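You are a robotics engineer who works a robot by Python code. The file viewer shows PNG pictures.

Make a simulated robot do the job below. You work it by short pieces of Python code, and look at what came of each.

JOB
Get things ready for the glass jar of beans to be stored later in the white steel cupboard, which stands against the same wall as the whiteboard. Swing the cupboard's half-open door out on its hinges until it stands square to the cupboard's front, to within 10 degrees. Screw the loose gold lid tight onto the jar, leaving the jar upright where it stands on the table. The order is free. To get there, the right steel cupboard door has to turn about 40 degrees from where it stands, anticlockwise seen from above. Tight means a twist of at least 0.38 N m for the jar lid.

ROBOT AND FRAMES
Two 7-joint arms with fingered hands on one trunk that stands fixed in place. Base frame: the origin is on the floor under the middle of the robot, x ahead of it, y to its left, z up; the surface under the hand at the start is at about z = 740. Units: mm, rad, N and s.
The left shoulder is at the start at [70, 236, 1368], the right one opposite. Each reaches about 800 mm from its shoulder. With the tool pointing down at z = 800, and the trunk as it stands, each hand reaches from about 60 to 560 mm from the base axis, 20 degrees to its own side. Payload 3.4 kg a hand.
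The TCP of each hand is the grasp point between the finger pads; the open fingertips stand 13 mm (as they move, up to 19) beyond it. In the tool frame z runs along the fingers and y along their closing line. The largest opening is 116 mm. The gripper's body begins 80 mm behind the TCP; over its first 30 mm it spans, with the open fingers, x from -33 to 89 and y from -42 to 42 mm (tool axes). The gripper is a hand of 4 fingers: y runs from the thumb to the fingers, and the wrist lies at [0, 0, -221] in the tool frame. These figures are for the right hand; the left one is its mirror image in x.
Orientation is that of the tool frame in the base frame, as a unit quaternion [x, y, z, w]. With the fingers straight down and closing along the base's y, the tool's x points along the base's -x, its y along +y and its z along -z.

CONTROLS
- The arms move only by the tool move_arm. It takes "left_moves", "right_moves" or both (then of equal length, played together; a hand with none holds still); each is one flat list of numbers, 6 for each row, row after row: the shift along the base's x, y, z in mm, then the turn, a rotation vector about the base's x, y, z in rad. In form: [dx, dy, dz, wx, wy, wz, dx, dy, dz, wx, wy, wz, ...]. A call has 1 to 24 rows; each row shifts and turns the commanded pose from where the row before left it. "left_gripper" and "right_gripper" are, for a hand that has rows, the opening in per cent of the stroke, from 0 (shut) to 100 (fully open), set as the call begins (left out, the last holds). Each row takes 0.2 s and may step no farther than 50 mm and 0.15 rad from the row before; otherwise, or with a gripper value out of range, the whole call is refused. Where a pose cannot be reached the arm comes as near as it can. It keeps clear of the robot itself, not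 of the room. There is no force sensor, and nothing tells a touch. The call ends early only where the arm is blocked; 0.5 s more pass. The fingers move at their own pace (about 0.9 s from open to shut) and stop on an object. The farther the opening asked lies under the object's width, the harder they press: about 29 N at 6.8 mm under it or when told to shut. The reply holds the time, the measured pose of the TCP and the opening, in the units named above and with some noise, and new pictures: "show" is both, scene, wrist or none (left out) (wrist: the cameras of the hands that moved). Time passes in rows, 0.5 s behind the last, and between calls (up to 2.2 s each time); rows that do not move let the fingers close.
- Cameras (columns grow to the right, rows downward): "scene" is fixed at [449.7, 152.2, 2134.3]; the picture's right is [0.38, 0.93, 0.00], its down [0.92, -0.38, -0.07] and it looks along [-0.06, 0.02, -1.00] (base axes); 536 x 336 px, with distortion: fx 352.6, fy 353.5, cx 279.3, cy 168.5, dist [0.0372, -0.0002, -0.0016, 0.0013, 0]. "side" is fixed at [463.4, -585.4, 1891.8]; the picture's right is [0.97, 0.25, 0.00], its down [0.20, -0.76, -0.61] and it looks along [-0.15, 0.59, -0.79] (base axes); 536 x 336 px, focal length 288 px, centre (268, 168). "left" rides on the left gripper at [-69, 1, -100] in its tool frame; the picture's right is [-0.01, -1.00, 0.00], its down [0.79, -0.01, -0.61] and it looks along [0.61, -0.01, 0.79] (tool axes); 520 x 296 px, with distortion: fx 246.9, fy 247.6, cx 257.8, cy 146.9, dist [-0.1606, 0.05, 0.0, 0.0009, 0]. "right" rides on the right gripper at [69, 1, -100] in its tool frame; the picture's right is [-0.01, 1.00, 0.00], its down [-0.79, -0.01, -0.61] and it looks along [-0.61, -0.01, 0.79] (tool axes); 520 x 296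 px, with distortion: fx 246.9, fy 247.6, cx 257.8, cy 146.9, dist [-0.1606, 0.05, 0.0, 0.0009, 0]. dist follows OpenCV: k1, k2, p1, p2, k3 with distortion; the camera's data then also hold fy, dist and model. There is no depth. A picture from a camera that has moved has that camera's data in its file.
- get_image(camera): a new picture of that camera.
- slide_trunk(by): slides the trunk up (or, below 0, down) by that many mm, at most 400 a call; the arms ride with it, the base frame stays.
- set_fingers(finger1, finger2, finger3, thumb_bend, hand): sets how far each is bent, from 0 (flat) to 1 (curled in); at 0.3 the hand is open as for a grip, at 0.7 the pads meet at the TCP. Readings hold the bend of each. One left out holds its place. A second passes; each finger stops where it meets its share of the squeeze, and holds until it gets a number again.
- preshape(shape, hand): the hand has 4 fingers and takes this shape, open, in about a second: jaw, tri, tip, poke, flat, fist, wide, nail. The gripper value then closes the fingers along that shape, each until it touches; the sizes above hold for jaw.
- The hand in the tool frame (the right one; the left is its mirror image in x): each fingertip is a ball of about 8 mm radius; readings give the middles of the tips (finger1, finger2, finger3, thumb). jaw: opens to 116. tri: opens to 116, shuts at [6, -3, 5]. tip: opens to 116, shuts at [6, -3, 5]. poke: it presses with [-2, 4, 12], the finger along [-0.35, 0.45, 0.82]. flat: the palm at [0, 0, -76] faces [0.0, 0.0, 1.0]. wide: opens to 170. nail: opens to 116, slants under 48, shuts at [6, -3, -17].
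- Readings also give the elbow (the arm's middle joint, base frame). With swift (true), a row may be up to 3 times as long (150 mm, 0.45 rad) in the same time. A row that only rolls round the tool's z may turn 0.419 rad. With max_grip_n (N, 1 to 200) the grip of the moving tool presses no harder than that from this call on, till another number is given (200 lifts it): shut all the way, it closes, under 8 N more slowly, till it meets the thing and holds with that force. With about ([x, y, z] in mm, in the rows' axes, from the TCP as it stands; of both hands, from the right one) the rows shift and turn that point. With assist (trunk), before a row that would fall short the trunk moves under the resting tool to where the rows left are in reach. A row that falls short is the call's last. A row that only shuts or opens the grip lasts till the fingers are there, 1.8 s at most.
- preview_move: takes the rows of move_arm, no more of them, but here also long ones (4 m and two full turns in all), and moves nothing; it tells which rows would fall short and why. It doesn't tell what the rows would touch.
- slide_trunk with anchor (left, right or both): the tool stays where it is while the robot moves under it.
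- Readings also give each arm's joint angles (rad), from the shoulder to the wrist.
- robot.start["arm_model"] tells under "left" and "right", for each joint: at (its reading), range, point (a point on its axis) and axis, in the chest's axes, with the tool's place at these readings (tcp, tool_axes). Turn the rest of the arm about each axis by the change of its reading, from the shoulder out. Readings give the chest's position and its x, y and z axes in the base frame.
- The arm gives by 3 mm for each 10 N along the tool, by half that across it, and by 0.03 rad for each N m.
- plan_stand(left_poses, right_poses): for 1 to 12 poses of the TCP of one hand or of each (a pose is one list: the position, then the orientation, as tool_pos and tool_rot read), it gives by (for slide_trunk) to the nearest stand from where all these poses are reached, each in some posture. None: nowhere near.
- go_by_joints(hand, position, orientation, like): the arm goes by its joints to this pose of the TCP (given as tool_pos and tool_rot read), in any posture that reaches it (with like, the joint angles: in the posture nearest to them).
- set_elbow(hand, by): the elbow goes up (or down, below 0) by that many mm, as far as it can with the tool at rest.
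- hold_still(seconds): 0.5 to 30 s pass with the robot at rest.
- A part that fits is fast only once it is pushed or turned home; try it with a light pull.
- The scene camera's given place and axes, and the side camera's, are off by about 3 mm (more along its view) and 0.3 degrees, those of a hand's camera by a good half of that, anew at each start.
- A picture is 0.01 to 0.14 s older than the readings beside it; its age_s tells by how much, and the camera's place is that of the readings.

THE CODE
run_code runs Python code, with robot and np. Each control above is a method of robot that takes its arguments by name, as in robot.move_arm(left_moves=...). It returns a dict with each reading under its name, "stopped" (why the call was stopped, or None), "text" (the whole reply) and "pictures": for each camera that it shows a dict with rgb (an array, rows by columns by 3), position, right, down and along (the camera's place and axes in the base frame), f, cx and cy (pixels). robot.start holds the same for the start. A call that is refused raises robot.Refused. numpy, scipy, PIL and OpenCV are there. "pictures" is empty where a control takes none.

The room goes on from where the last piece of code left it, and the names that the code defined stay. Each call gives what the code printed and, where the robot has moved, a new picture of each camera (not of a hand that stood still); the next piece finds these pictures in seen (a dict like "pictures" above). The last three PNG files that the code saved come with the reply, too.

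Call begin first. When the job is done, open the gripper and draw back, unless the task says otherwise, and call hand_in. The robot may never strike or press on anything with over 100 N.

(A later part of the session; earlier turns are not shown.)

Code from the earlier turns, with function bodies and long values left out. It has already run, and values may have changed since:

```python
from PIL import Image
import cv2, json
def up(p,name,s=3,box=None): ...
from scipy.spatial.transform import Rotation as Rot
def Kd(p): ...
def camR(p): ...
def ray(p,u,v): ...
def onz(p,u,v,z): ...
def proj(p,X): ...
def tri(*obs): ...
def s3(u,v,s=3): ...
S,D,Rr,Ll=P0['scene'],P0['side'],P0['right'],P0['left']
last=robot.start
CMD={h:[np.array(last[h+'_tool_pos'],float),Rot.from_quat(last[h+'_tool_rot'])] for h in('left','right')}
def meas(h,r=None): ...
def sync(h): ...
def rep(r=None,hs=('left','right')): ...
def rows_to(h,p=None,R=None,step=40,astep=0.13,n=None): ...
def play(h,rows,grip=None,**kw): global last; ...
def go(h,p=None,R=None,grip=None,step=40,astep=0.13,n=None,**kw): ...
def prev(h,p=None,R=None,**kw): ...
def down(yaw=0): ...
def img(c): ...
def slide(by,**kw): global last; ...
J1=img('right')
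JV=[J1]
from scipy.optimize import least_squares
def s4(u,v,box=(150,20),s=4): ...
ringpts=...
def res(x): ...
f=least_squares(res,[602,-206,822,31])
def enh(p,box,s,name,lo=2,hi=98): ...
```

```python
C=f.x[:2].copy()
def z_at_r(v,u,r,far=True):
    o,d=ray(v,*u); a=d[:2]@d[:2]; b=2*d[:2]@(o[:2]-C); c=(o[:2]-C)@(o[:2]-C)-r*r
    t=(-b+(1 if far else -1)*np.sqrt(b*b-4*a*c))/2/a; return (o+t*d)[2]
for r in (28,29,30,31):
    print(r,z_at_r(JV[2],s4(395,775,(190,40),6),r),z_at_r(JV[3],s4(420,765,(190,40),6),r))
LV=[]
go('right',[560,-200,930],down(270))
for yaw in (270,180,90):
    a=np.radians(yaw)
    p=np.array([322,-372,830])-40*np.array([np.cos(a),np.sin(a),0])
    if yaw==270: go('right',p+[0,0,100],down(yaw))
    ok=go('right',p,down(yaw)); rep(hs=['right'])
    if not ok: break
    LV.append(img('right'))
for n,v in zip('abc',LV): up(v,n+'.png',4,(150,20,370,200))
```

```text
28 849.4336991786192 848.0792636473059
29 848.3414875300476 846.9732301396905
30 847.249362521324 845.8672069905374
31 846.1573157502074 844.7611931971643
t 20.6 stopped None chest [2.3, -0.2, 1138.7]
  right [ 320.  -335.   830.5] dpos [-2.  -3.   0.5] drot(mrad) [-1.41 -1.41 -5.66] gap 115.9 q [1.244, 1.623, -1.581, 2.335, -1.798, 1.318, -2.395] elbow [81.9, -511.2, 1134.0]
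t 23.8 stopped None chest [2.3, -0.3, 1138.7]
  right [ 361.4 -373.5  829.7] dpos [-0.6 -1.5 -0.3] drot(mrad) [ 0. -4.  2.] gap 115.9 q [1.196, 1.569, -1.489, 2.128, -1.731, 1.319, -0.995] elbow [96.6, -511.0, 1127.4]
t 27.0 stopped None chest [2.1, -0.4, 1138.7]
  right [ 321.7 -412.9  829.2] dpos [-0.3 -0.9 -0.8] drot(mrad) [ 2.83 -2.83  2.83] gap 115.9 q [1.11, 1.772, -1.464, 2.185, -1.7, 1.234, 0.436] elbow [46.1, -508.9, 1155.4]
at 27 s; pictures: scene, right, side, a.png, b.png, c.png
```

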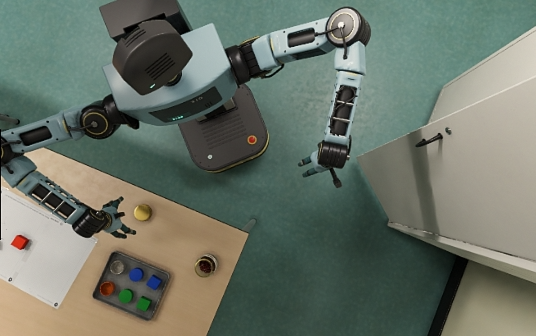

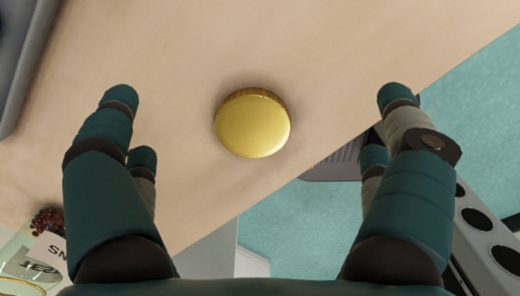

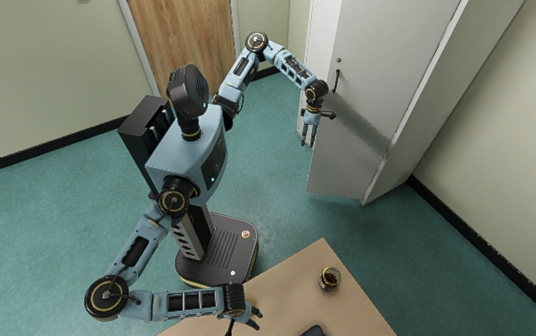

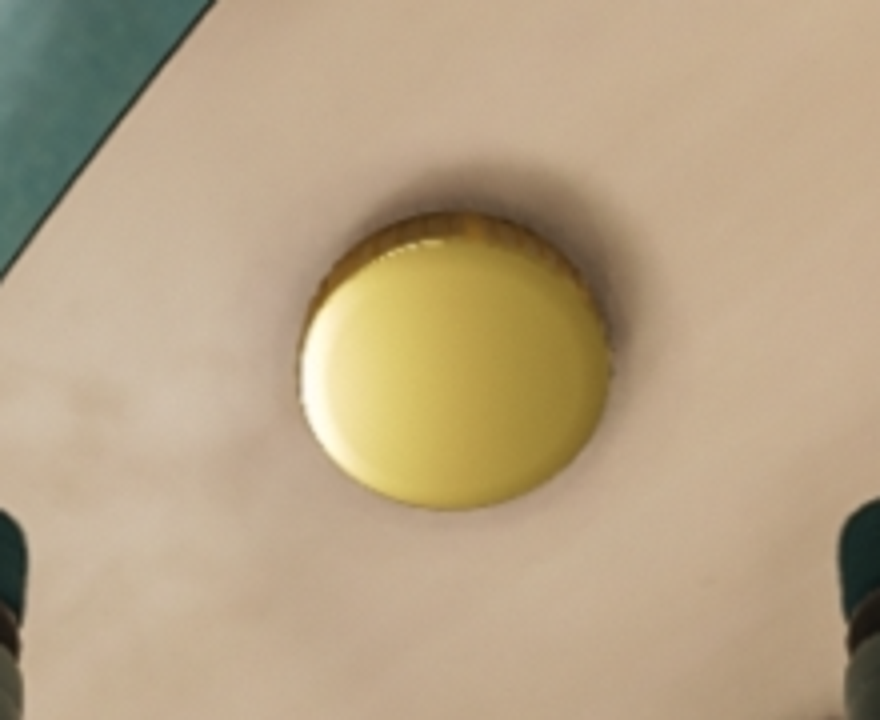

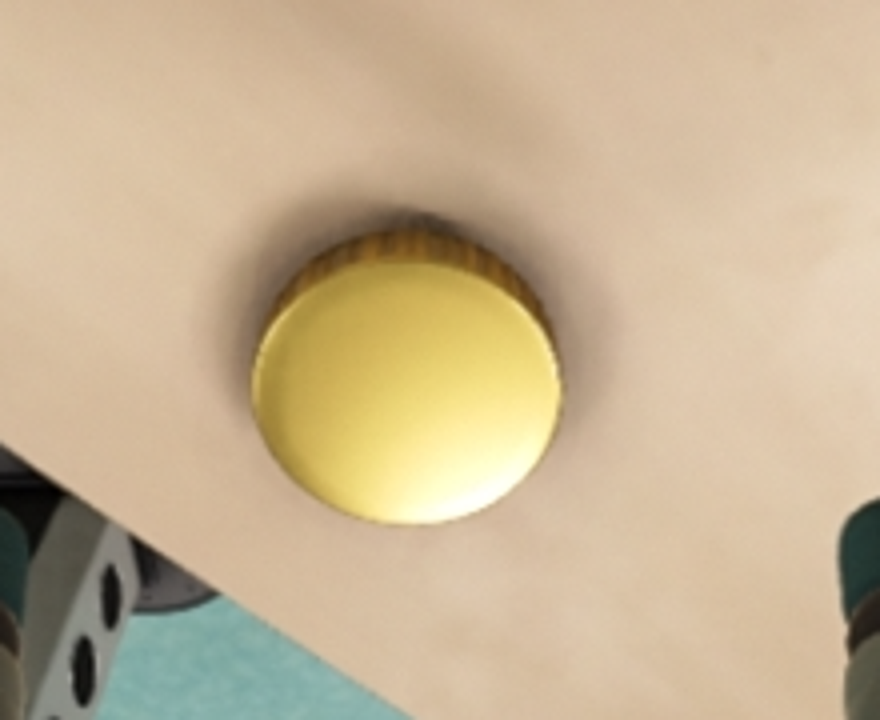

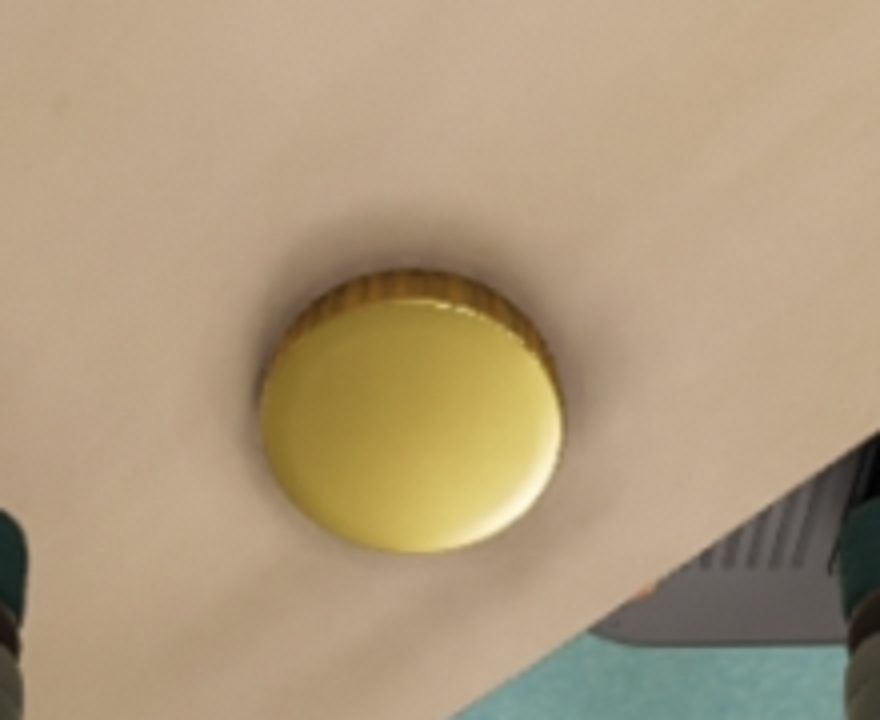

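```python
top=[[(455,238),(299,375),(612,372),(455,510)],[(408,262),(251,392),(563,392),(408,524)],[(412,300),(260,425),(564,425),(415,552)]]
bot=[(455,210),(408,228),(412,268)]
def res(x):
    out=[]
    for v,pts in zip(LV,top):
        for u in pts:
            X=onz(v,*s4(*u),x[2]); out.append(np.hypot(*(X[:2]-x[:2]))-x[3])
    for v,u in zip(LV,bot):
        X=onz(v,*s4(*u),x[4]); out.append(np.hypot(*(X[:2]-x[:2]))-x[3])
    return out
fl=least_squares(res,[322,-372,755,33,740]); print(fl.x,np.array(fl.fun))
# table corner from the close views
print(tri((JV[0],*s3(1285,151)),(JV[1],*s4(549,707)),(Rr,*s3(957,43))))
AM=robot.start['arm_model']
def fk(h,q,r=None):
    r=r or last
    m=AM[h]; pts=[np.array(p,float) for p in m['point']]+[np.array(m['tcp'],float)]
    ax=[np.array(a,float) for a in m['axis']]; T=np.array(m['tool_axes'],float).T
    for i in range(7):
        R=Rot.from_rotvec(ax[i]/np.linalg.norm(ax[i])*(q[i]-m['at'][i]))
        for j in range(i+1,8): pts[j]=pts[i]+R.apply(pts[j]-pts[i])
        for j in range(i+1,7): ax[j]=R.apply(ax[j])
        T=R.as_matrix()@T
    A=np.array(r['chest axes']).T; c=np.array(r['chest position'])
    return np.array([c+A@p for p in pts]),A@T
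print(fk('right',last['right_joint angles']),last['right_tool_pos'])
```

```text
[ 325.62 -368.51  756.41   31.72  741.45] [ 0.24 -0.03  0.35 -0.19 -0.77 -0.09  0.86 -0.27 -0.36  0.16  0.31 -0.27
  0.13  0.2  -0.28]
(array([558.19, -20.67, 739.5 ]), [0.4, 0.6, 0.7])
(array([[  68.2 , -170.5 , 1138.74],
       [  68.18, -237.4 , 1138.63],
       [  53.53, -317.83, 1145.83],
       [  45.6 , -511.15, 1152.98],
       [ 139.7 , -498.29, 1117.77],
       [ 316.26, -415.17, 1050.58],
       [ 316.47, -414.94,  995.58],
       [ 317.19, -414.45,  829.18]]), array([[ 0., -1.,  0.],
       [-1., -0.,  0.],
       [-0., -0., -1.]])) [321.7, -412.9, 829.2]
at 27 s; pictures: none, as the robot has not moved
```

```python
def side(phi,tilt=0):
    a=np.radians(phi);t=np.radians(tilt)
    z=np.array([np.cos(a)*np.cos(t),np.sin(a)*np.cos(t),-np.sin(t)]); y=np.array([-np.sin(a),np.cos(a),0]); x=np.cross(y,z)
    return Rot.from_matrix(np.stack([x,y,z],1))
def pose(p,R): return [float(x) for x in p]+[float(x) for x in R.as_quat()]
for phi,t in ((-45,5),(-40,8),(-35,10),(-50,8)):
    r=robot.plan_stand(left_poses=[pose([602,-205,785],side(phi,t))],right_poses=[pose([602,-205,z],down(y)) for z in (850,900) for y in (0,120,270)]+[pose([325,-368,760],down(270))])
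    print(phi,t,r['text'] if isinstance(r,dict) else r)
go('right',[360,-380,1020],down(180)); rep()
```

```text
-45 5 by: None
-40 8 by: -100.0
-35 10 by: -100.0
-50 8 by: -100.0
t 30.3 stopped None chest [2.3, -0.2, 1138.9]
  left [412.9 315.2 999.5] dpos [-1.5 -1.6 -0.3] drot(mrad) [-0.  2.  0.] gap 115.8 q [-0.347, 2.143, 0.391, 2.0, 2.059, -1.344, 2.157] elbow [147.2, 459.4, 1278.4]
  right [ 357.2 -382.3 1021.8] dpos [-2.8 -2.3  1.8] drot(mrad) [ 2. -2.  2.] gap 115.9 q [1.403, 1.576, -1.054, 2.101, -1.388, 1.868, -1.019] elbow [94.8, -509.3, 1150.7]
at 30 s; pictures: scene, right, side
```

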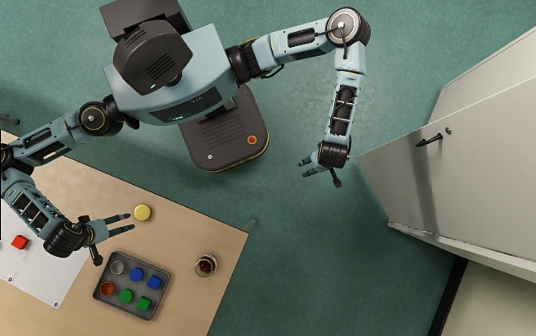

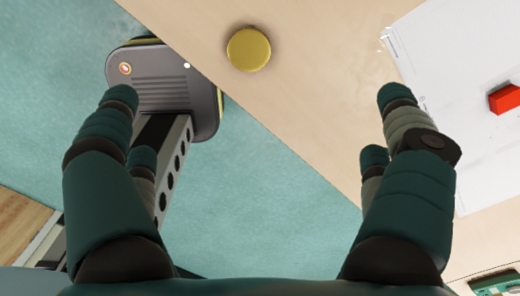

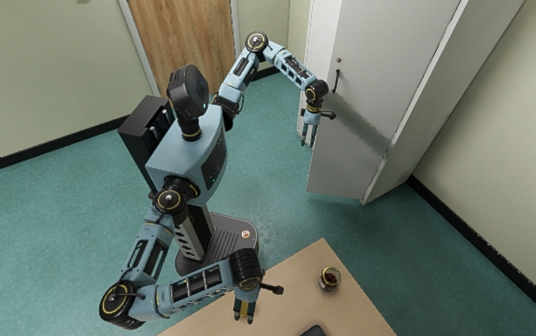

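```python
slide(-105)
RL=side(-42,8); zl=RL.apply([0,0,1]); G=np.array([601.8,-204.7,785])
pre=G-150*zl
print(pre)
mid=np.array([420,30,880.])
rows=rows_to('left',mid,RL)
r=robot.preview_move(left_moves=[float(x) for r in rows+[np.r_[pre-mid,0,0,0],np.r_[G-pre,0,0,0]] for x in r]); print(r['text'])
```

```text
t 32.1 stopped None chest [2.2, -1.4, 1036.5]
  left [414.2 316.1 895.2] dpos [-0.2 -0.7 -2.2] drot(mrad) [-0.  2.  0.] gap 115.8 q [-0.353, 2.145, 0.389, 2.002, 2.056, -1.335, 2.159] elbow [148.6, 460.5, 1173.7]
  right [ 358.3 -382.4  917.8] dpos [-1.7 -2.4  0.2] drot(mrad) [ 2. -4.  0.] gap 115.9 q [1.485, 1.578, -1.143, 2.103, -1.391, 1.859, -1.019] elbow [91.4, -510.4, 1049.3]
[ 491.41 -105.31  805.88]
left hand would fall short: row 6, 7, 8, 9, 10, 11, 12, 13, 14, 15 (row 6: joint 4 at its end (1 is at the shoulder); short by 8.0 mm and 0.052 rad; another posture of the arm reaches the last pose; with assist the robot looks for a place from which the rows are in reach)
left fingertips at the last pose, as now bent (base frame): [[649.0, -162.0, 802.0], [645.0, -158.0, 764.0], [557.0, -256.0, 764.0], [561.0, -260.0, 802.0]]
at 32 s; pictures: scene, right, left, side
```

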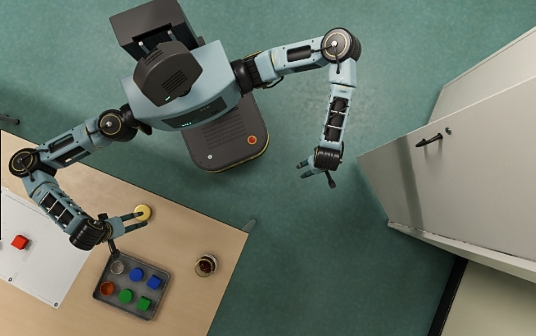

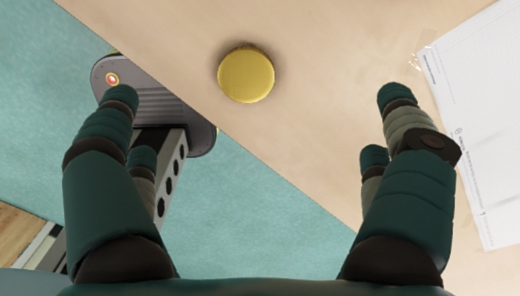

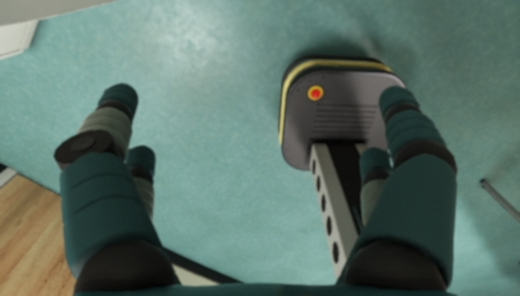

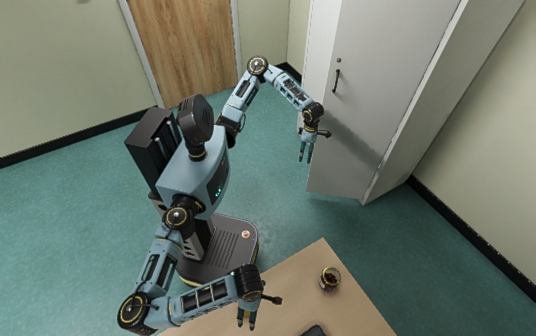

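```python
def ik(h,p,R,q0,r=None,w=0.0):
    rg=np.array(AM[h]['range']); q0=np.clip(q0,rg[:,0]+.051,rg[:,1]-.051)
    def res(q):
        P,T=fk(h,q,r)
        return np.r_[(P[-1]-p)/200,(Rot.from_matrix(T)*R.inv()).as_rotvec(),0.003*(q-q0)]
    s=least_squares(res,q0,bounds=(rg[:,0]+.05,rg[:,1]-.05))
    return s.x,np.linalg.norm(s.fun[:6])
rng=np.random.default_rng(0); rg=np.array(AM['left']['range'])
for i in range(16):
    q,e=ik('left',G,RL,rng.uniform(rg[:,0],rg[:,1]))
    if e<2e-3: print(q,'elbow',fk('left',q)[0][3])
for mid in ([520,0,880],[540,-40,880]):
    mid=np.array(mid,float)
    rows=rows_to('left',mid,RL)
    r=robot.preview_move(left_moves=[float(x) for r in rows+[np.r_[pre-mid,0,0,0],np.r_[G-pre,0,0,0]] for x in r]); print(r['text'])
```

```text
[ 1.39 -0.11 -2.12  1.11  2.62  0.64  0.78] elbow [330.33 179.16 973.71]
[ 0.43 -0.35 -0.56  1.11 -2.8   0.24 -1.96] elbow [195.56 125.7  818.37]
[ 0.43 -0.35 -0.56  1.11 -2.81  0.24 -1.94] elbow [196.26 126.61 818.33]
[ 0.43 -0.35 -0.56  1.11 -2.8   0.24 -1.96] elbow [195.56 125.7  818.37]
[ 0.43 -0.35 -0.56  1.11 -2.81  0.24 -1.94] elbow [196.25 126.61 818.32]
[ 1.09 -0.01 -1.66  1.11 -0.64 -0.48 -2.81] elbow [309.59 201.96 908.82]
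[ 0.43 -0.35 -0.56  1.11  0.34 -0.24  1.18] elbow [195.56 125.7  818.37]
[ 0.43 -0.35 -0.56  1.11 -2.81  0.24 -1.94] elbow [196.31 126.68 818.32]
[ 0.43 -0.35 -0.56  1.11  0.34 -0.24  1.19] elbow [195.56 125.69 818.37]
left hand would fall short: row 10, 11, 12, 13, 14, 15 (row 10: joint 1, 7 at its end (1 is at the shoulder); short by 17.0 mm and 0.087 rad; another posture of the arm reaches the last pose; with assist the robot looks for a place from which the rows are in reach)
left fingertips at the last pose, as now bent (base frame): [[649.0, -162.0, 802.0], [646.0, -158.0, 764.0], [557.0, -256.0, 764.0], [561.0, -260.0, 802.0]]
left hand would fall short: row 9, 10, 11, 12, 13, 14, 15 (row 9: joint 1, 7 at its end (1 is at the shoulder); short by 4.0 mm and 0.017 rad; another posture of the arm reaches the last pose; with assist the robot looks for a place from which the rows are in reach)
left fingertips at the last pose, as now bent (base frame): [[650.0, -161.0, 802.0], [646.0, -157.0, 764.0], [558.0, -255.0, 764.0], [562.0, -259.0, 802.0]]
at 32 s; pictures: scene, side
```

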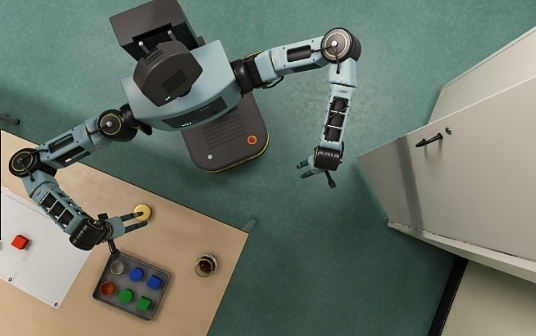

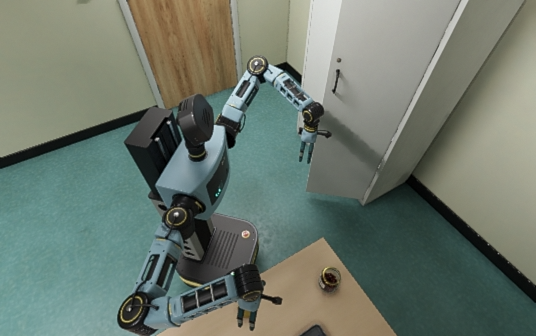

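```python
qG,e=ik('left',G,RL,np.array([1.0,0,-1.5,1.1,2.4,0.45,0.3])); print(qG,e)
qpre,e=ik('left',pre,RL,qG); print(qpre,e,fk('left',qpre)[0][3])
mid=np.array([500,-20,920.])
qm,e=ik('left',mid,RL,qpre); print(qm,e)
q0=np.array(last['left_joint angles'])
for s in np.linspace(0,1,11):
    P,T=fk('left',q0+(qm-q0)*s); print(round(s,1),'elbow',P[3],'wrist',P[5],'tcp',P[7])
```

```text
[ 1.03 -0.01 -1.56  1.11  2.5   0.44  0.23] 5.757831644825279e-06
[ 1.    0.49 -1.66  1.91  2.59  0.75  0.07] 1.3356465259285078e-05 [282.28 336.48 897.96]
[ 1.78  0.76 -2.09  2.25  2.81  0.76  0.41] 0.00010659941107313445
0.0 elbow [ 147.58  457.36 1175.96] wrist [ 410.2   313.52 1118.65] tcp [410.79 313.69 897.25]
0.1 elbow [ 112.93  479.95 1151.02] wrist [ 391.25  365.22 1102.84] tcp [424.51 309.18 891.25]
0.2 elbow [  91.1   496.17 1115.99] wrist [ 375.72  395.01 1074.67] tcp [445.19 290.27 892.39]
0.3 elbow [  84.82  505.42 1076.47] wrist [ 368.71  400.22 1040.59] tcp [469.71 260.16 902.02]
0.4 elbow [  94.5   507.53 1038.69] wrist [ 370.54  381.67 1008.6 ] tcp [493.61 221.21 918.46]
0.5 elbow [ 118.22  502.73 1008.53] wrist [377.12 343.5  984.89] tcp [512.54 174.79 937.78]
0.6 elbow [152.06 491.61 990.64] wrist [382.17 292.54 971.55] tcp [523.08 122.57 954.89]
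0.7 elbow [190.86 475.04 987.83] wrist [380.37 237.21 966.2 ] tcp [523.6   68.38 964.38]
0.8 elbow [ 228.98  454.05 1000.82] wrist [369.94 186.28 963.73] tcp [515.58  19.54 961.63]
0.9 elbow [ 261.11  429.72 1028.39] wrist [353.54 147.55 959.2 ] tcp [504.75 -13.56 945.15]
1.0 elbow [ 282.88  403.03 1067.71] wrist [337.09 126.73 950.82] tcp [500.   -20.   919.99]
at 32 s; pictures: none, as the robot has not moved
```

```python
mid=np.array([500,-40,890.])
qm,e=ik('left',mid,RL,np.array([1.1,0.6,-1.6,2.2,2.5,0.7,0.1])); print(qm,e,fk('left',qm)[0][3])
def gbj(h,p,R,like=None):
    global last
    kw={} if like is None else {'like':[float(x) for x in like]}
    last=robot.go_by_joints(hand=h,position=[float(x) for x in p],orientation=[float(x) for x in R.as_quat()],**kw)
    CMD[h]=[np.array(p,float),R]; rep()
gbj('left',mid,RL,qm)
r=robot.preview_move(left_moves=[float(x) for r in [np.r_[pre-mid,0,0,0],np.r_[G-pre,0,0,0]] for x in r]); print(r['text'])
```

```text
[ 1.39  0.74 -1.79  2.18  2.81  0.74  0.15] 4.278693691141357e-05 [283.52 398.64 990.59]
t 35.9 stopped None chest [1.4, -0.0, 1034.7]
  left [501.4 -40.3 890.3] dpos [ 1.4 -0.3  0.3] drot(mrad) [ 1.27  0.88 -0.62] gap 115.8 q [1.358, 0.747, -1.761, 2.19, 2.827, 0.745, 0.11] elbow [283.9, 398.9, 985.1]
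  right [ 357.5 -383.7  915.5] dpos [-2.5 -3.7 -2.1] drot(mrad) [ 4. -2.  0.] gap 115.9 q [1.491, 1.581, -1.147, 2.105, -1.389, 1.861, -1.021] elbow [95.6, -510.7, 1046.8]
every row is in reach
left fingertips at the last pose, as now bent (base frame): [[652.0, -161.0, 803.0], [648.0, -157.0, 765.0], [559.0, -255.0, 765.0], [563.0, -259.0, 803.0]]
at 36 s; pictures: scene, left, side
```

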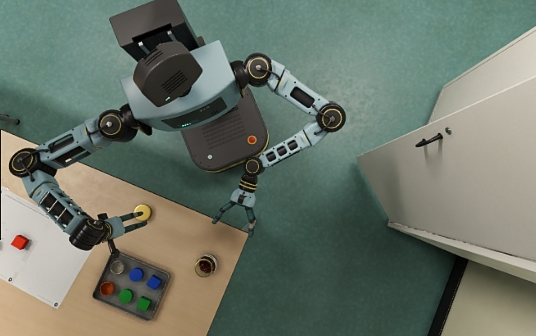

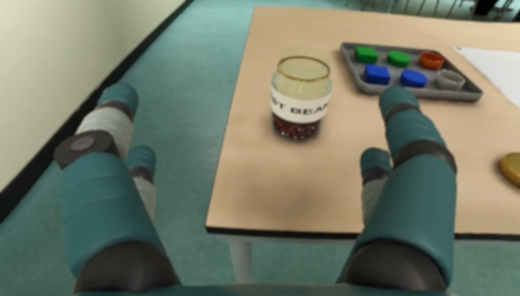

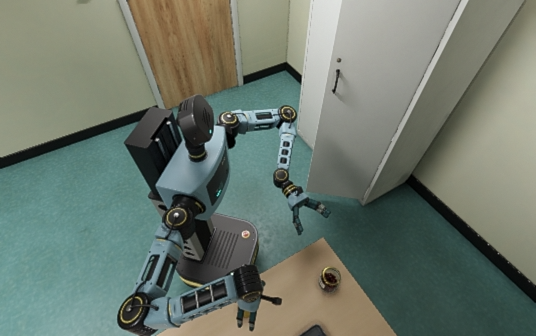

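```python
go('left',pre); go('left',G-100*zl); rep(hs=['left'])
def circ(c,z,r,n=72):
    a=np.linspace(0,2*np.pi,n); return np.c_[c[0]+r*np.cos(a),c[1]+r*np.sin(a),np.full(n,z)]
def over(p,curves,name,s=4,box=None,dots=True):
    box=box or (0,0,p['rgb'].shape[1],p['rgb'].shape[0])
    a=np.array(Image.fromarray(p['rgb']).crop(box).resize(((box[2]-box[0])*s,(box[3]-box[1])*s),Image.BICUBIC))
    cols=[(255,0,0),(0,0,255),(0,255,0),(255,0,255),(0,255,255),(255,128,0)]
    for i,c in enumerate(curves):
        uv=(proj(p,c)+.5-box[:2])*s-.5
        for u in uv:
            if np.all(np.abs(u)<1e4): cv2.circle(a,(int(round(u[0])),int(round(u[1]))),1,cols[i%6],-1)
    Image.fromarray(a).save(name)
v=img('left')
over(v,[circ(C,831.5,30.6),circ(C,846,30),circ(C,740,33),circ(C,815,36)],'a.png',5,(170,0,350,180))
up(v,'b.png',5,(170,0,350,180))
```

```text
t 38.0 stopped None chest [1.8, -1.8, 1033.0]
  left [ 528.7 -135.6  799.2] dpos [0.49 2.84 0.28] drot(mrad) [-1.32 -2.76  3.82] gap 115.8 q [1.145, 0.333, -1.761, 1.712, 2.609, 0.74, 0.22] elbow [311.6, 299.1, 918.3]
at 38 s; pictures: scene, left, side, a.png, b.png
```

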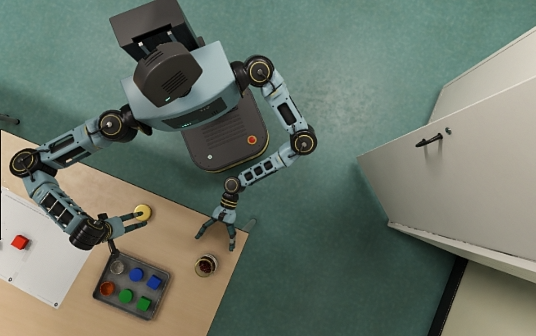

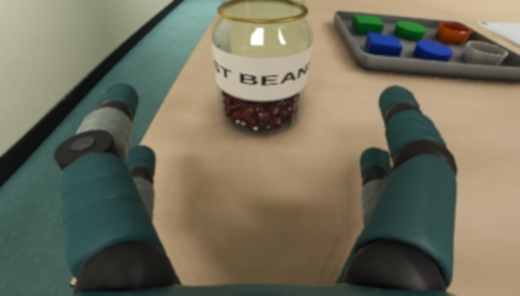

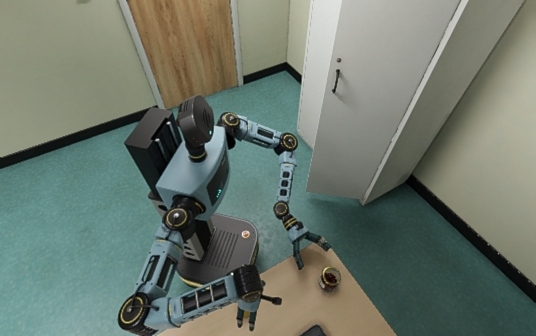

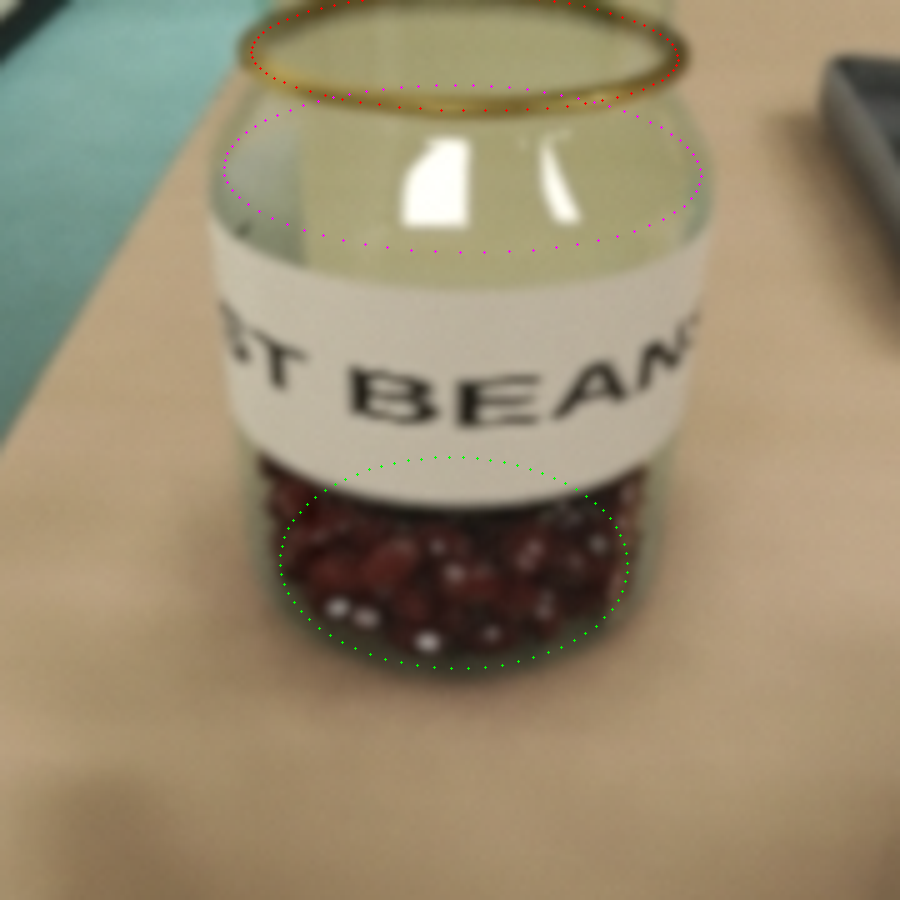

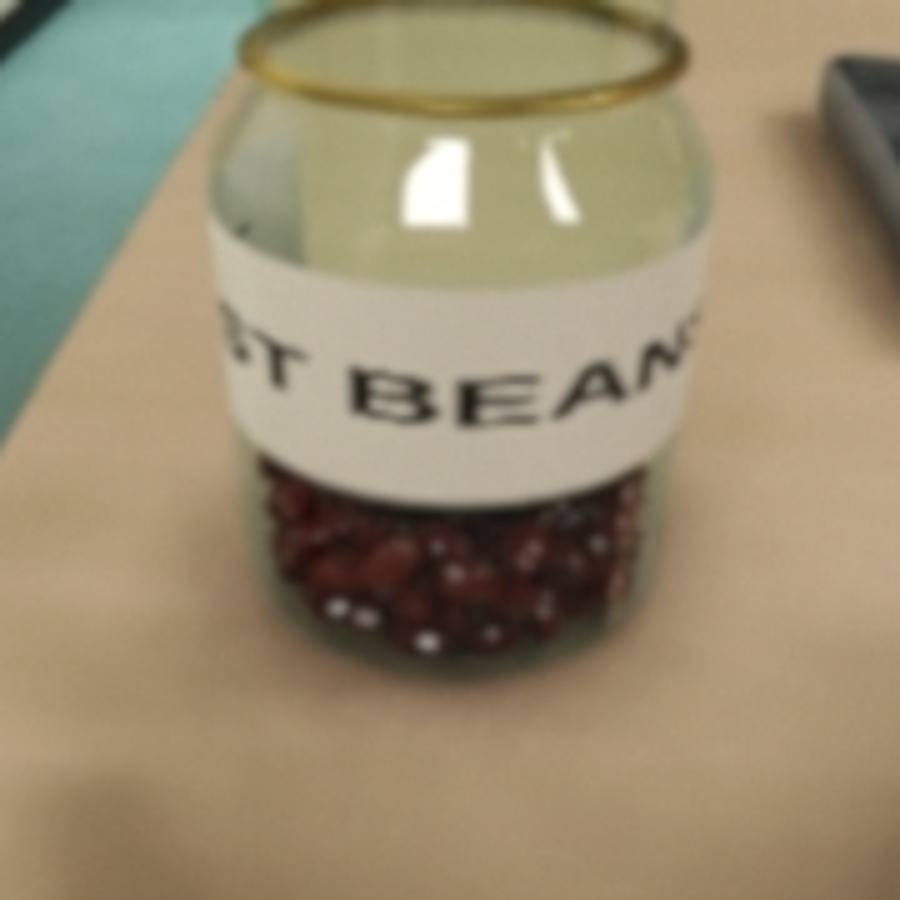

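```python
Z=[np.zeros(6)]
for g in (80,66):
    play('left',Z*3,grip=g); print(g,last['left_finger_gap'],last['left_fingertips'],last['left_bend'])
up(img('left'),'a.png',2)
play('left',Z*3,grip=100)
for g in (70,60,47):
    play('right',Z*3,grip=g); print(g,last['right_finger_gap'],last['right_fingertips'],last['right_bend'])
up(img('right'),'b.png',2)
```

```text
80 92.6 [[-18.7, 54.1, 5.1], [19.0, 54.2, 4.8], [18.4, -54.1, 4.9], [-18.6, -53.5, 4.7]] [0.38, 0.39, 0.38, 0.38]
66 77.6 [[-18.8, 46.1, 5.7], [18.8, 44.9, 5.2], [19.0, -46.7, 5.4], [-19.2, -46.5, 4.7]] [0.44, 0.44, 0.44, 0.43]
70 81.4 [[19.3, 48.1, 5.1], [-18.4, 47.4, 5.2], [-19.5, -48.3, 4.7], [18.5, -49.6, 4.9]] [0.42, 0.42, 0.42, 0.42]
60 68.8 [[18.6, 42.2, 4.7], [-19.1, 42.3, 5.4], [-19.7, -41.4, 4.9], [18.7, -41.8, 5.1]] [0.46, 0.46, 0.46, 0.46]
47 54.2 [[19.3, 33.8, 4.3], [-19.9, 33.9, 4.3], [-19.1, -33.7, 4.1], [19.0, -34.8, 4.4]] [0.52, 0.52, 0.52, 0.5]
at 47 s; pictures: scene, right, side, a.png, b.png
```

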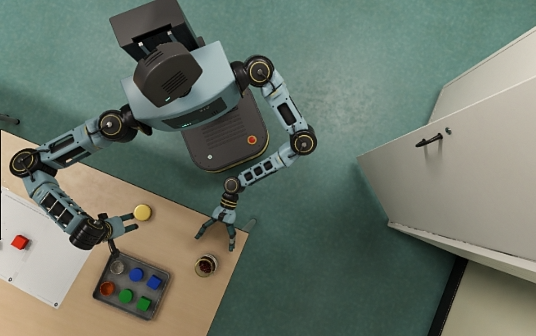

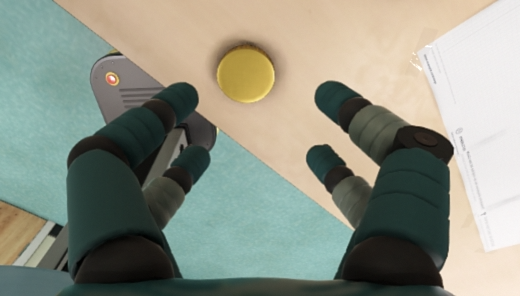

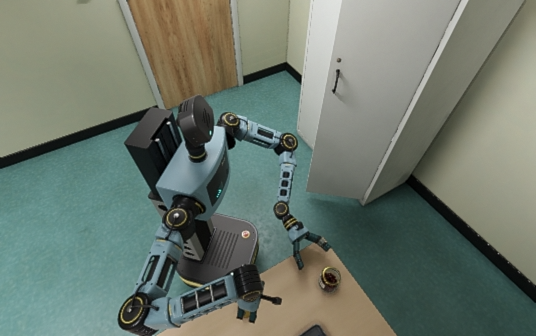

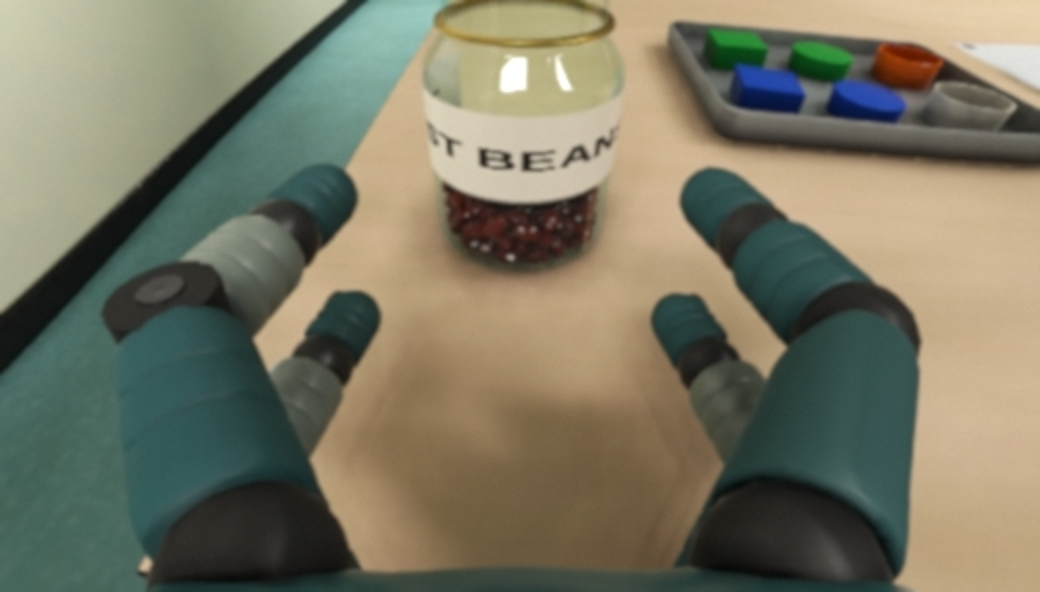

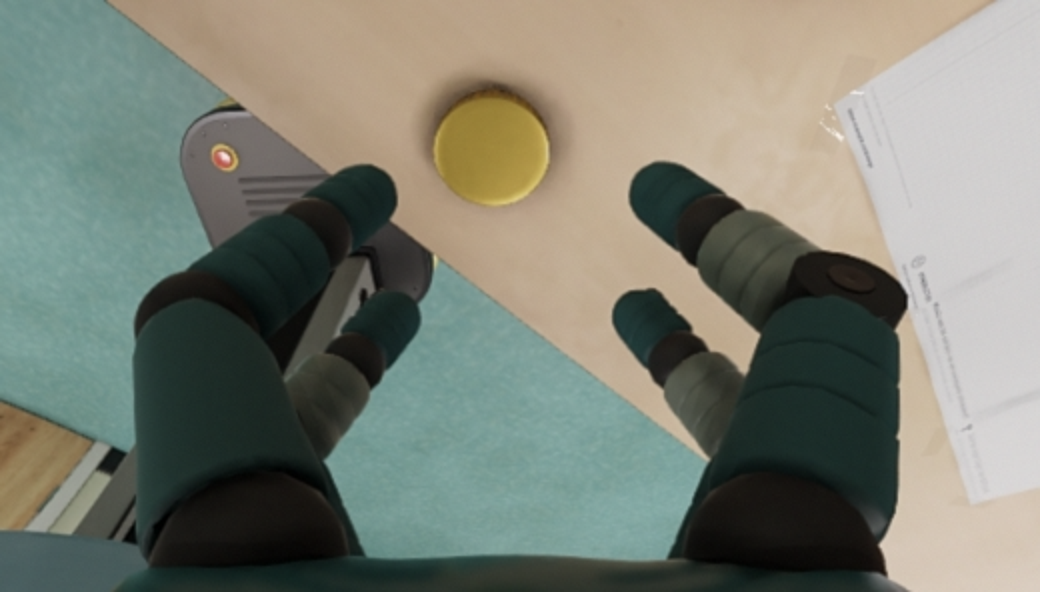

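```python
G=np.array([601.8,-204.7,781])-2*zl
go('left',G-50*zl,step=20); rep(hs=['left'])
go('left',G,step=15); play('left',Z*2); rep(hs=['left'])
v=img('left')
over(v,[circ(C,831.5,30.6),circ(C,740,35),circ(C,805,38)],'a.png',3)
p,R=meas('left'); print('jar in tool',R.inv().apply(np.r_[C,781]-p))
```

```text
t 48.5 stopped None chest [2.0, -2.1, 1033.0]
  left [ 565.1 -170.6  787.9] dpos [ 1.57 -0.36 -0.34] drot(mrad) [-0.49 -0.06  1.26] gap 115.2 q [1.126, 0.178, -1.724, 1.456, 2.587, 0.634, 0.262] elbow [318.8, 258.1, 911.4]
t 50.3 stopped None chest [2.0, -2.2, 1033.0]
  left [ 600.2 -202.6  781. ] dpos [-0.13  0.77 -0.28] drot(mrad) [ 0.26 -1.75 -0.69] gap 115.2 q [1.101, 0.003, -1.679, 1.145, 2.515, 0.501, 0.332] elbow [312.5, 208.8, 907.3]
jar in tool [-0.36 -0.46  2.59]
at 50 s; pictures: scene, left, side, a.png
```

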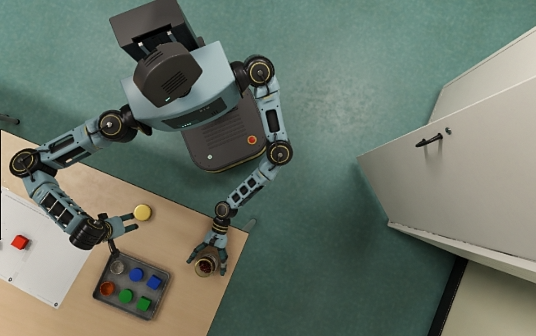

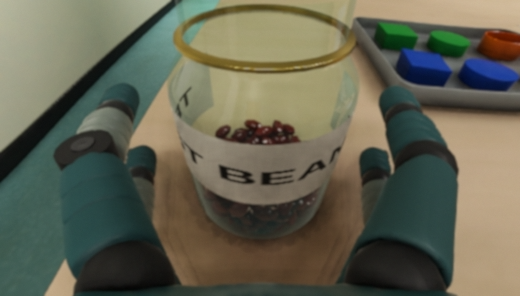

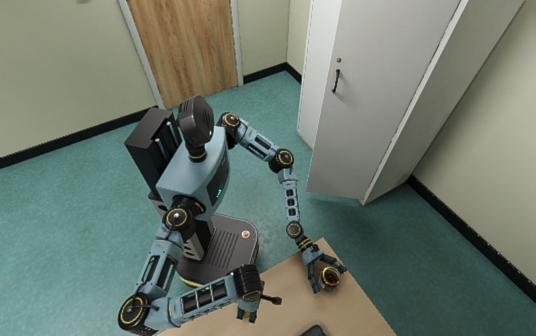

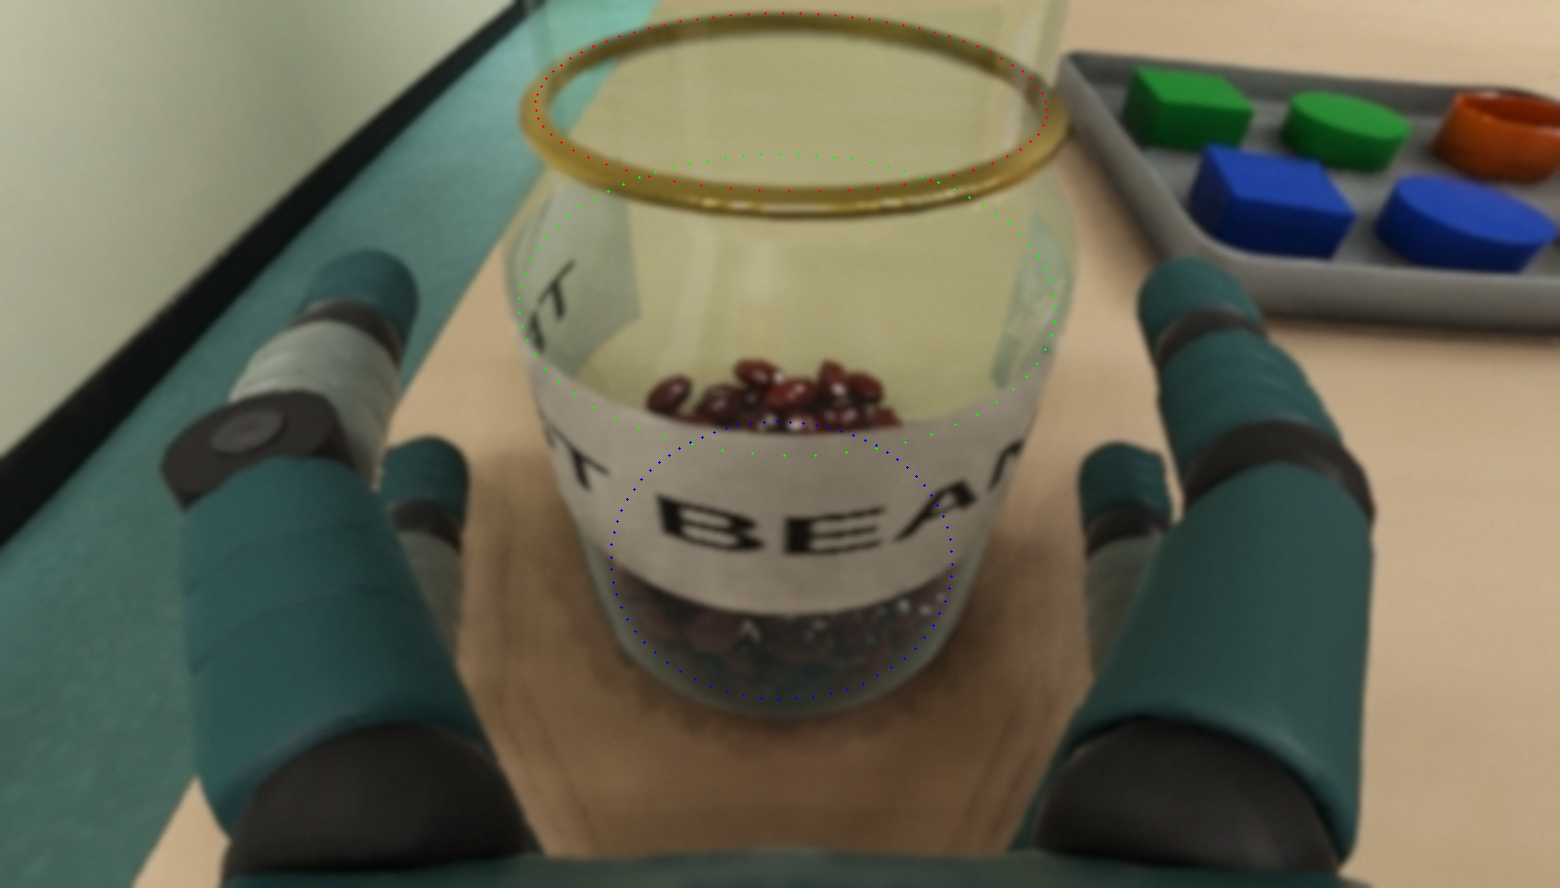

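```python
L_before=v
play('left',Z*2,grip=75); print(last['left_finger_gap'])
play('left',Z*6,grip=0,max_grip_n=6); print(last['left_finger_gap'],last['left_fingertips'])
play('left',Z*4,grip=0,max_grip_n=200); print(last['left_finger_gap'],last['left_fingertips']); rep(hs=['left'])
v=img('left'); L_held=v
over(v,[circ(C,831.5,30.6),circ(C,740,35),circ(C,805,38)],'a.png',3)
```

```text
87.4
68.0 [[-19.1, 43.3, 5.5], [18.9, 42.7, 4.6], [18.6, -41.3, 4.7], [-18.4, -42.8, 4.5]]
64.8 [[-18.9, 41.8, 5.6], [19.4, 42.2, 5.3], [19.2, -40.2, 5.0], [-19.5, -40.7, 3.6]]
t 54.8 stopped None chest [2.7, -2.8, 1033.7]
  left [ 600.1 -202.9  781. ] dpos [-0.23  0.47 -0.28] drot(mrad) [ 1.67 -2.29  0.53] gap 64.8 q [1.103, 0.003, -1.679, 1.145, 2.517, 0.501, 0.332] elbow [312.5, 208.8, 907.3]
at 55 s; pictures: scene, left, side, a.png
```

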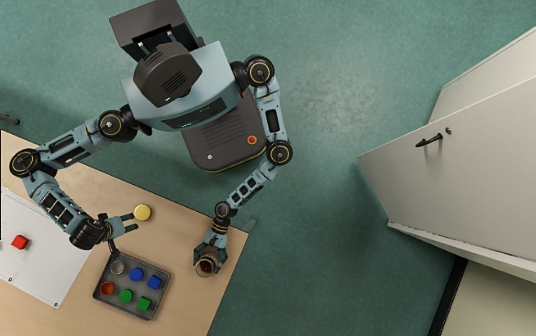

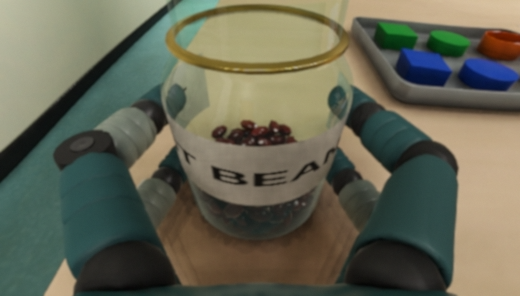

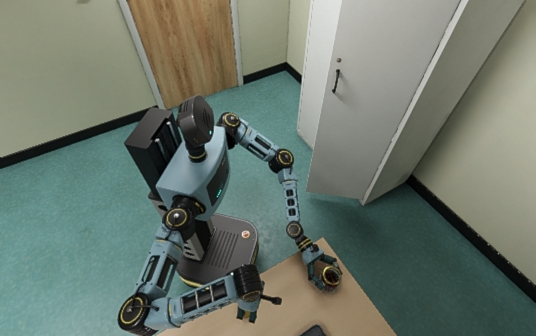

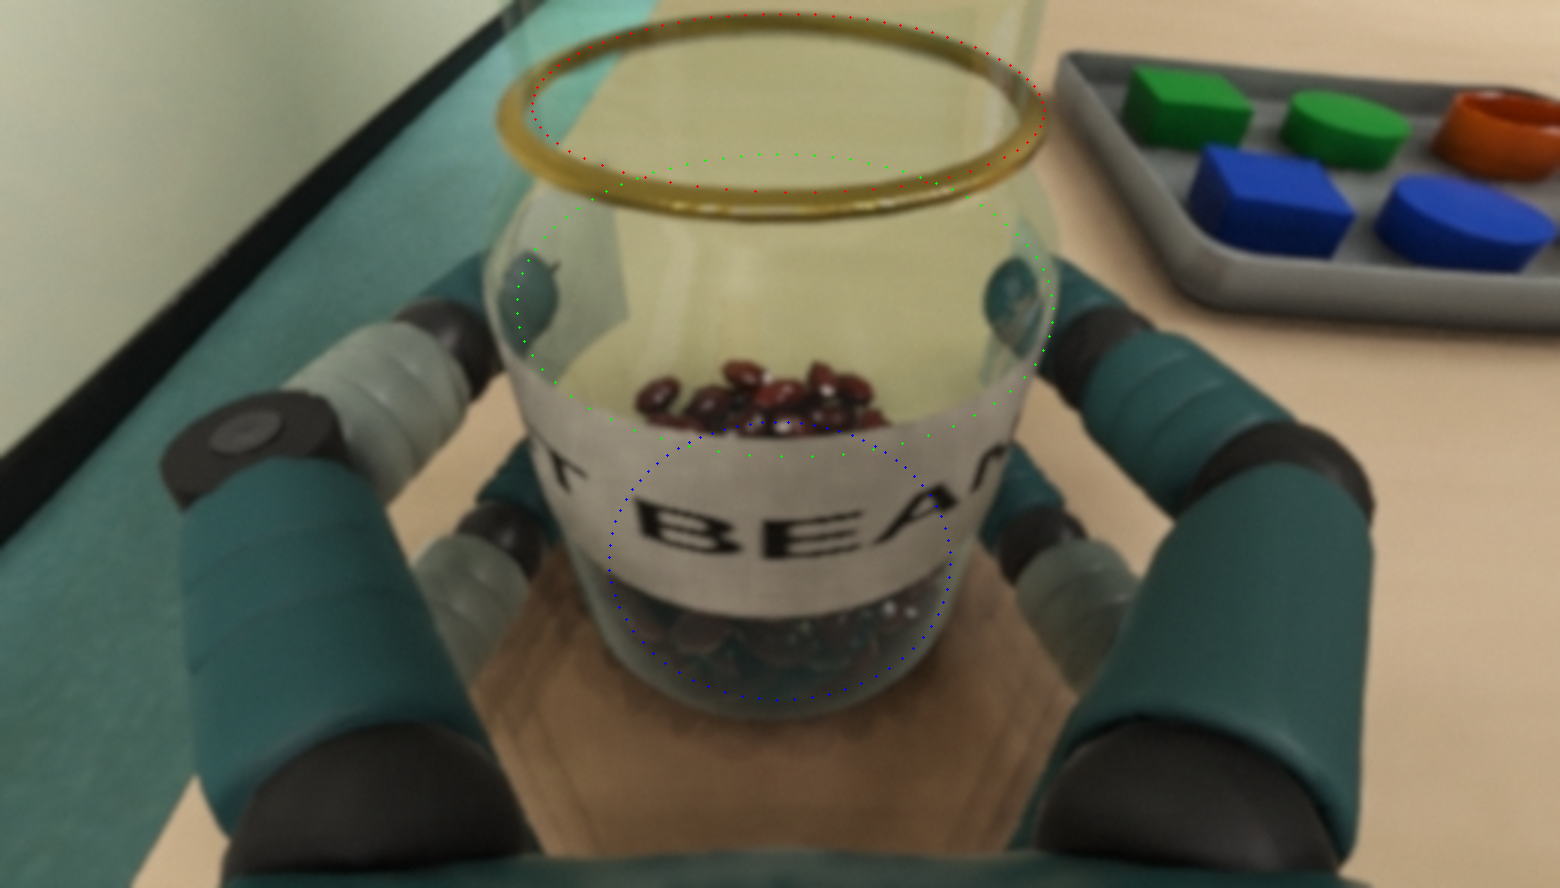

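```python
go('right',[450,-300,960],down(180),grip=60)
go('right',[602,-204,925],down(90)); 
go('right',None,down(0)); 
JV2=[]
for yaw in (0,90,180,270):
    if yaw: go('right',None,down(yaw))
    play('right',Z*2); rep(hs=['right']); JV2.append(img('right'))
def mosaic(ps,box,s,name,nc=2):
    ims=[np.array(Image.fromarray(p['rgb'] if isinstance(p,dict) else p).crop(box).resize(((box[2]-box[0])*s,(box[3]-box[1])*s),Image.BICUBIC)) for p in ps]
    while len(ims)%nc: ims.append(ims[0]*0)
    Image.fromarray(np.vstack([np.hstack(ims[i:i+nc]) for i in range(0,len(ims),nc)])).save(name)
mosaic(JV2,(200,10,320,130),5,'a.png')
```

```text
t 63.1 stopped None chest [3.6, -2.1, 1038.7]
  right [ 599.4 -205.7  923.5] dpos [-2.6 -1.7 -1.5] drot(mrad) [2. 4. 2.] gap 67.5 q [1.737, 0.443, -1.492, 0.956, -1.534, 1.778, 2.093] elbow [327.2, -325.3, 1080.9]
t 66.8 stopped None chest [3.6, -2.1, 1038.7]
  right [ 599.2 -204.6  922.2] dpos [-2.8 -0.6 -2.8] drot(mrad) [ 1.41  4.24 -2.83] gap 67.5 q [1.728, 0.445, -1.475, 0.956, -1.546, 1.787, 0.525] elbow [324.5, -326.7, 1081.1]
t 70.5 stopped None chest [3.6, -2.1, 1038.7]
  right [ 599.5 -205.8  924.4] dpos [-2.5 -1.8 -0.6] drot(mrad) [-2.  0.  0.] gap 67.5 q [1.723, 0.443, -1.463, 0.96, -1.56, 1.789, -1.045] elbow [324.5, -326.3, 1080.8]
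t 74.2 stopped None chest [3.6, -2.1, 1038.7]
  right [ 599.5 -206.2  924. ] dpos [-2.5 -2.2 -1. ] drot(mrad) [-0.   -0.   -2.83] gap 67.5 q [1.717, 0.443, -1.454, 0.958, -1.566, 1.792, -2.618] elbow [327.4, -327.8, 1077.5]
at 74 s; pictures: scene, right, side, a.png
```

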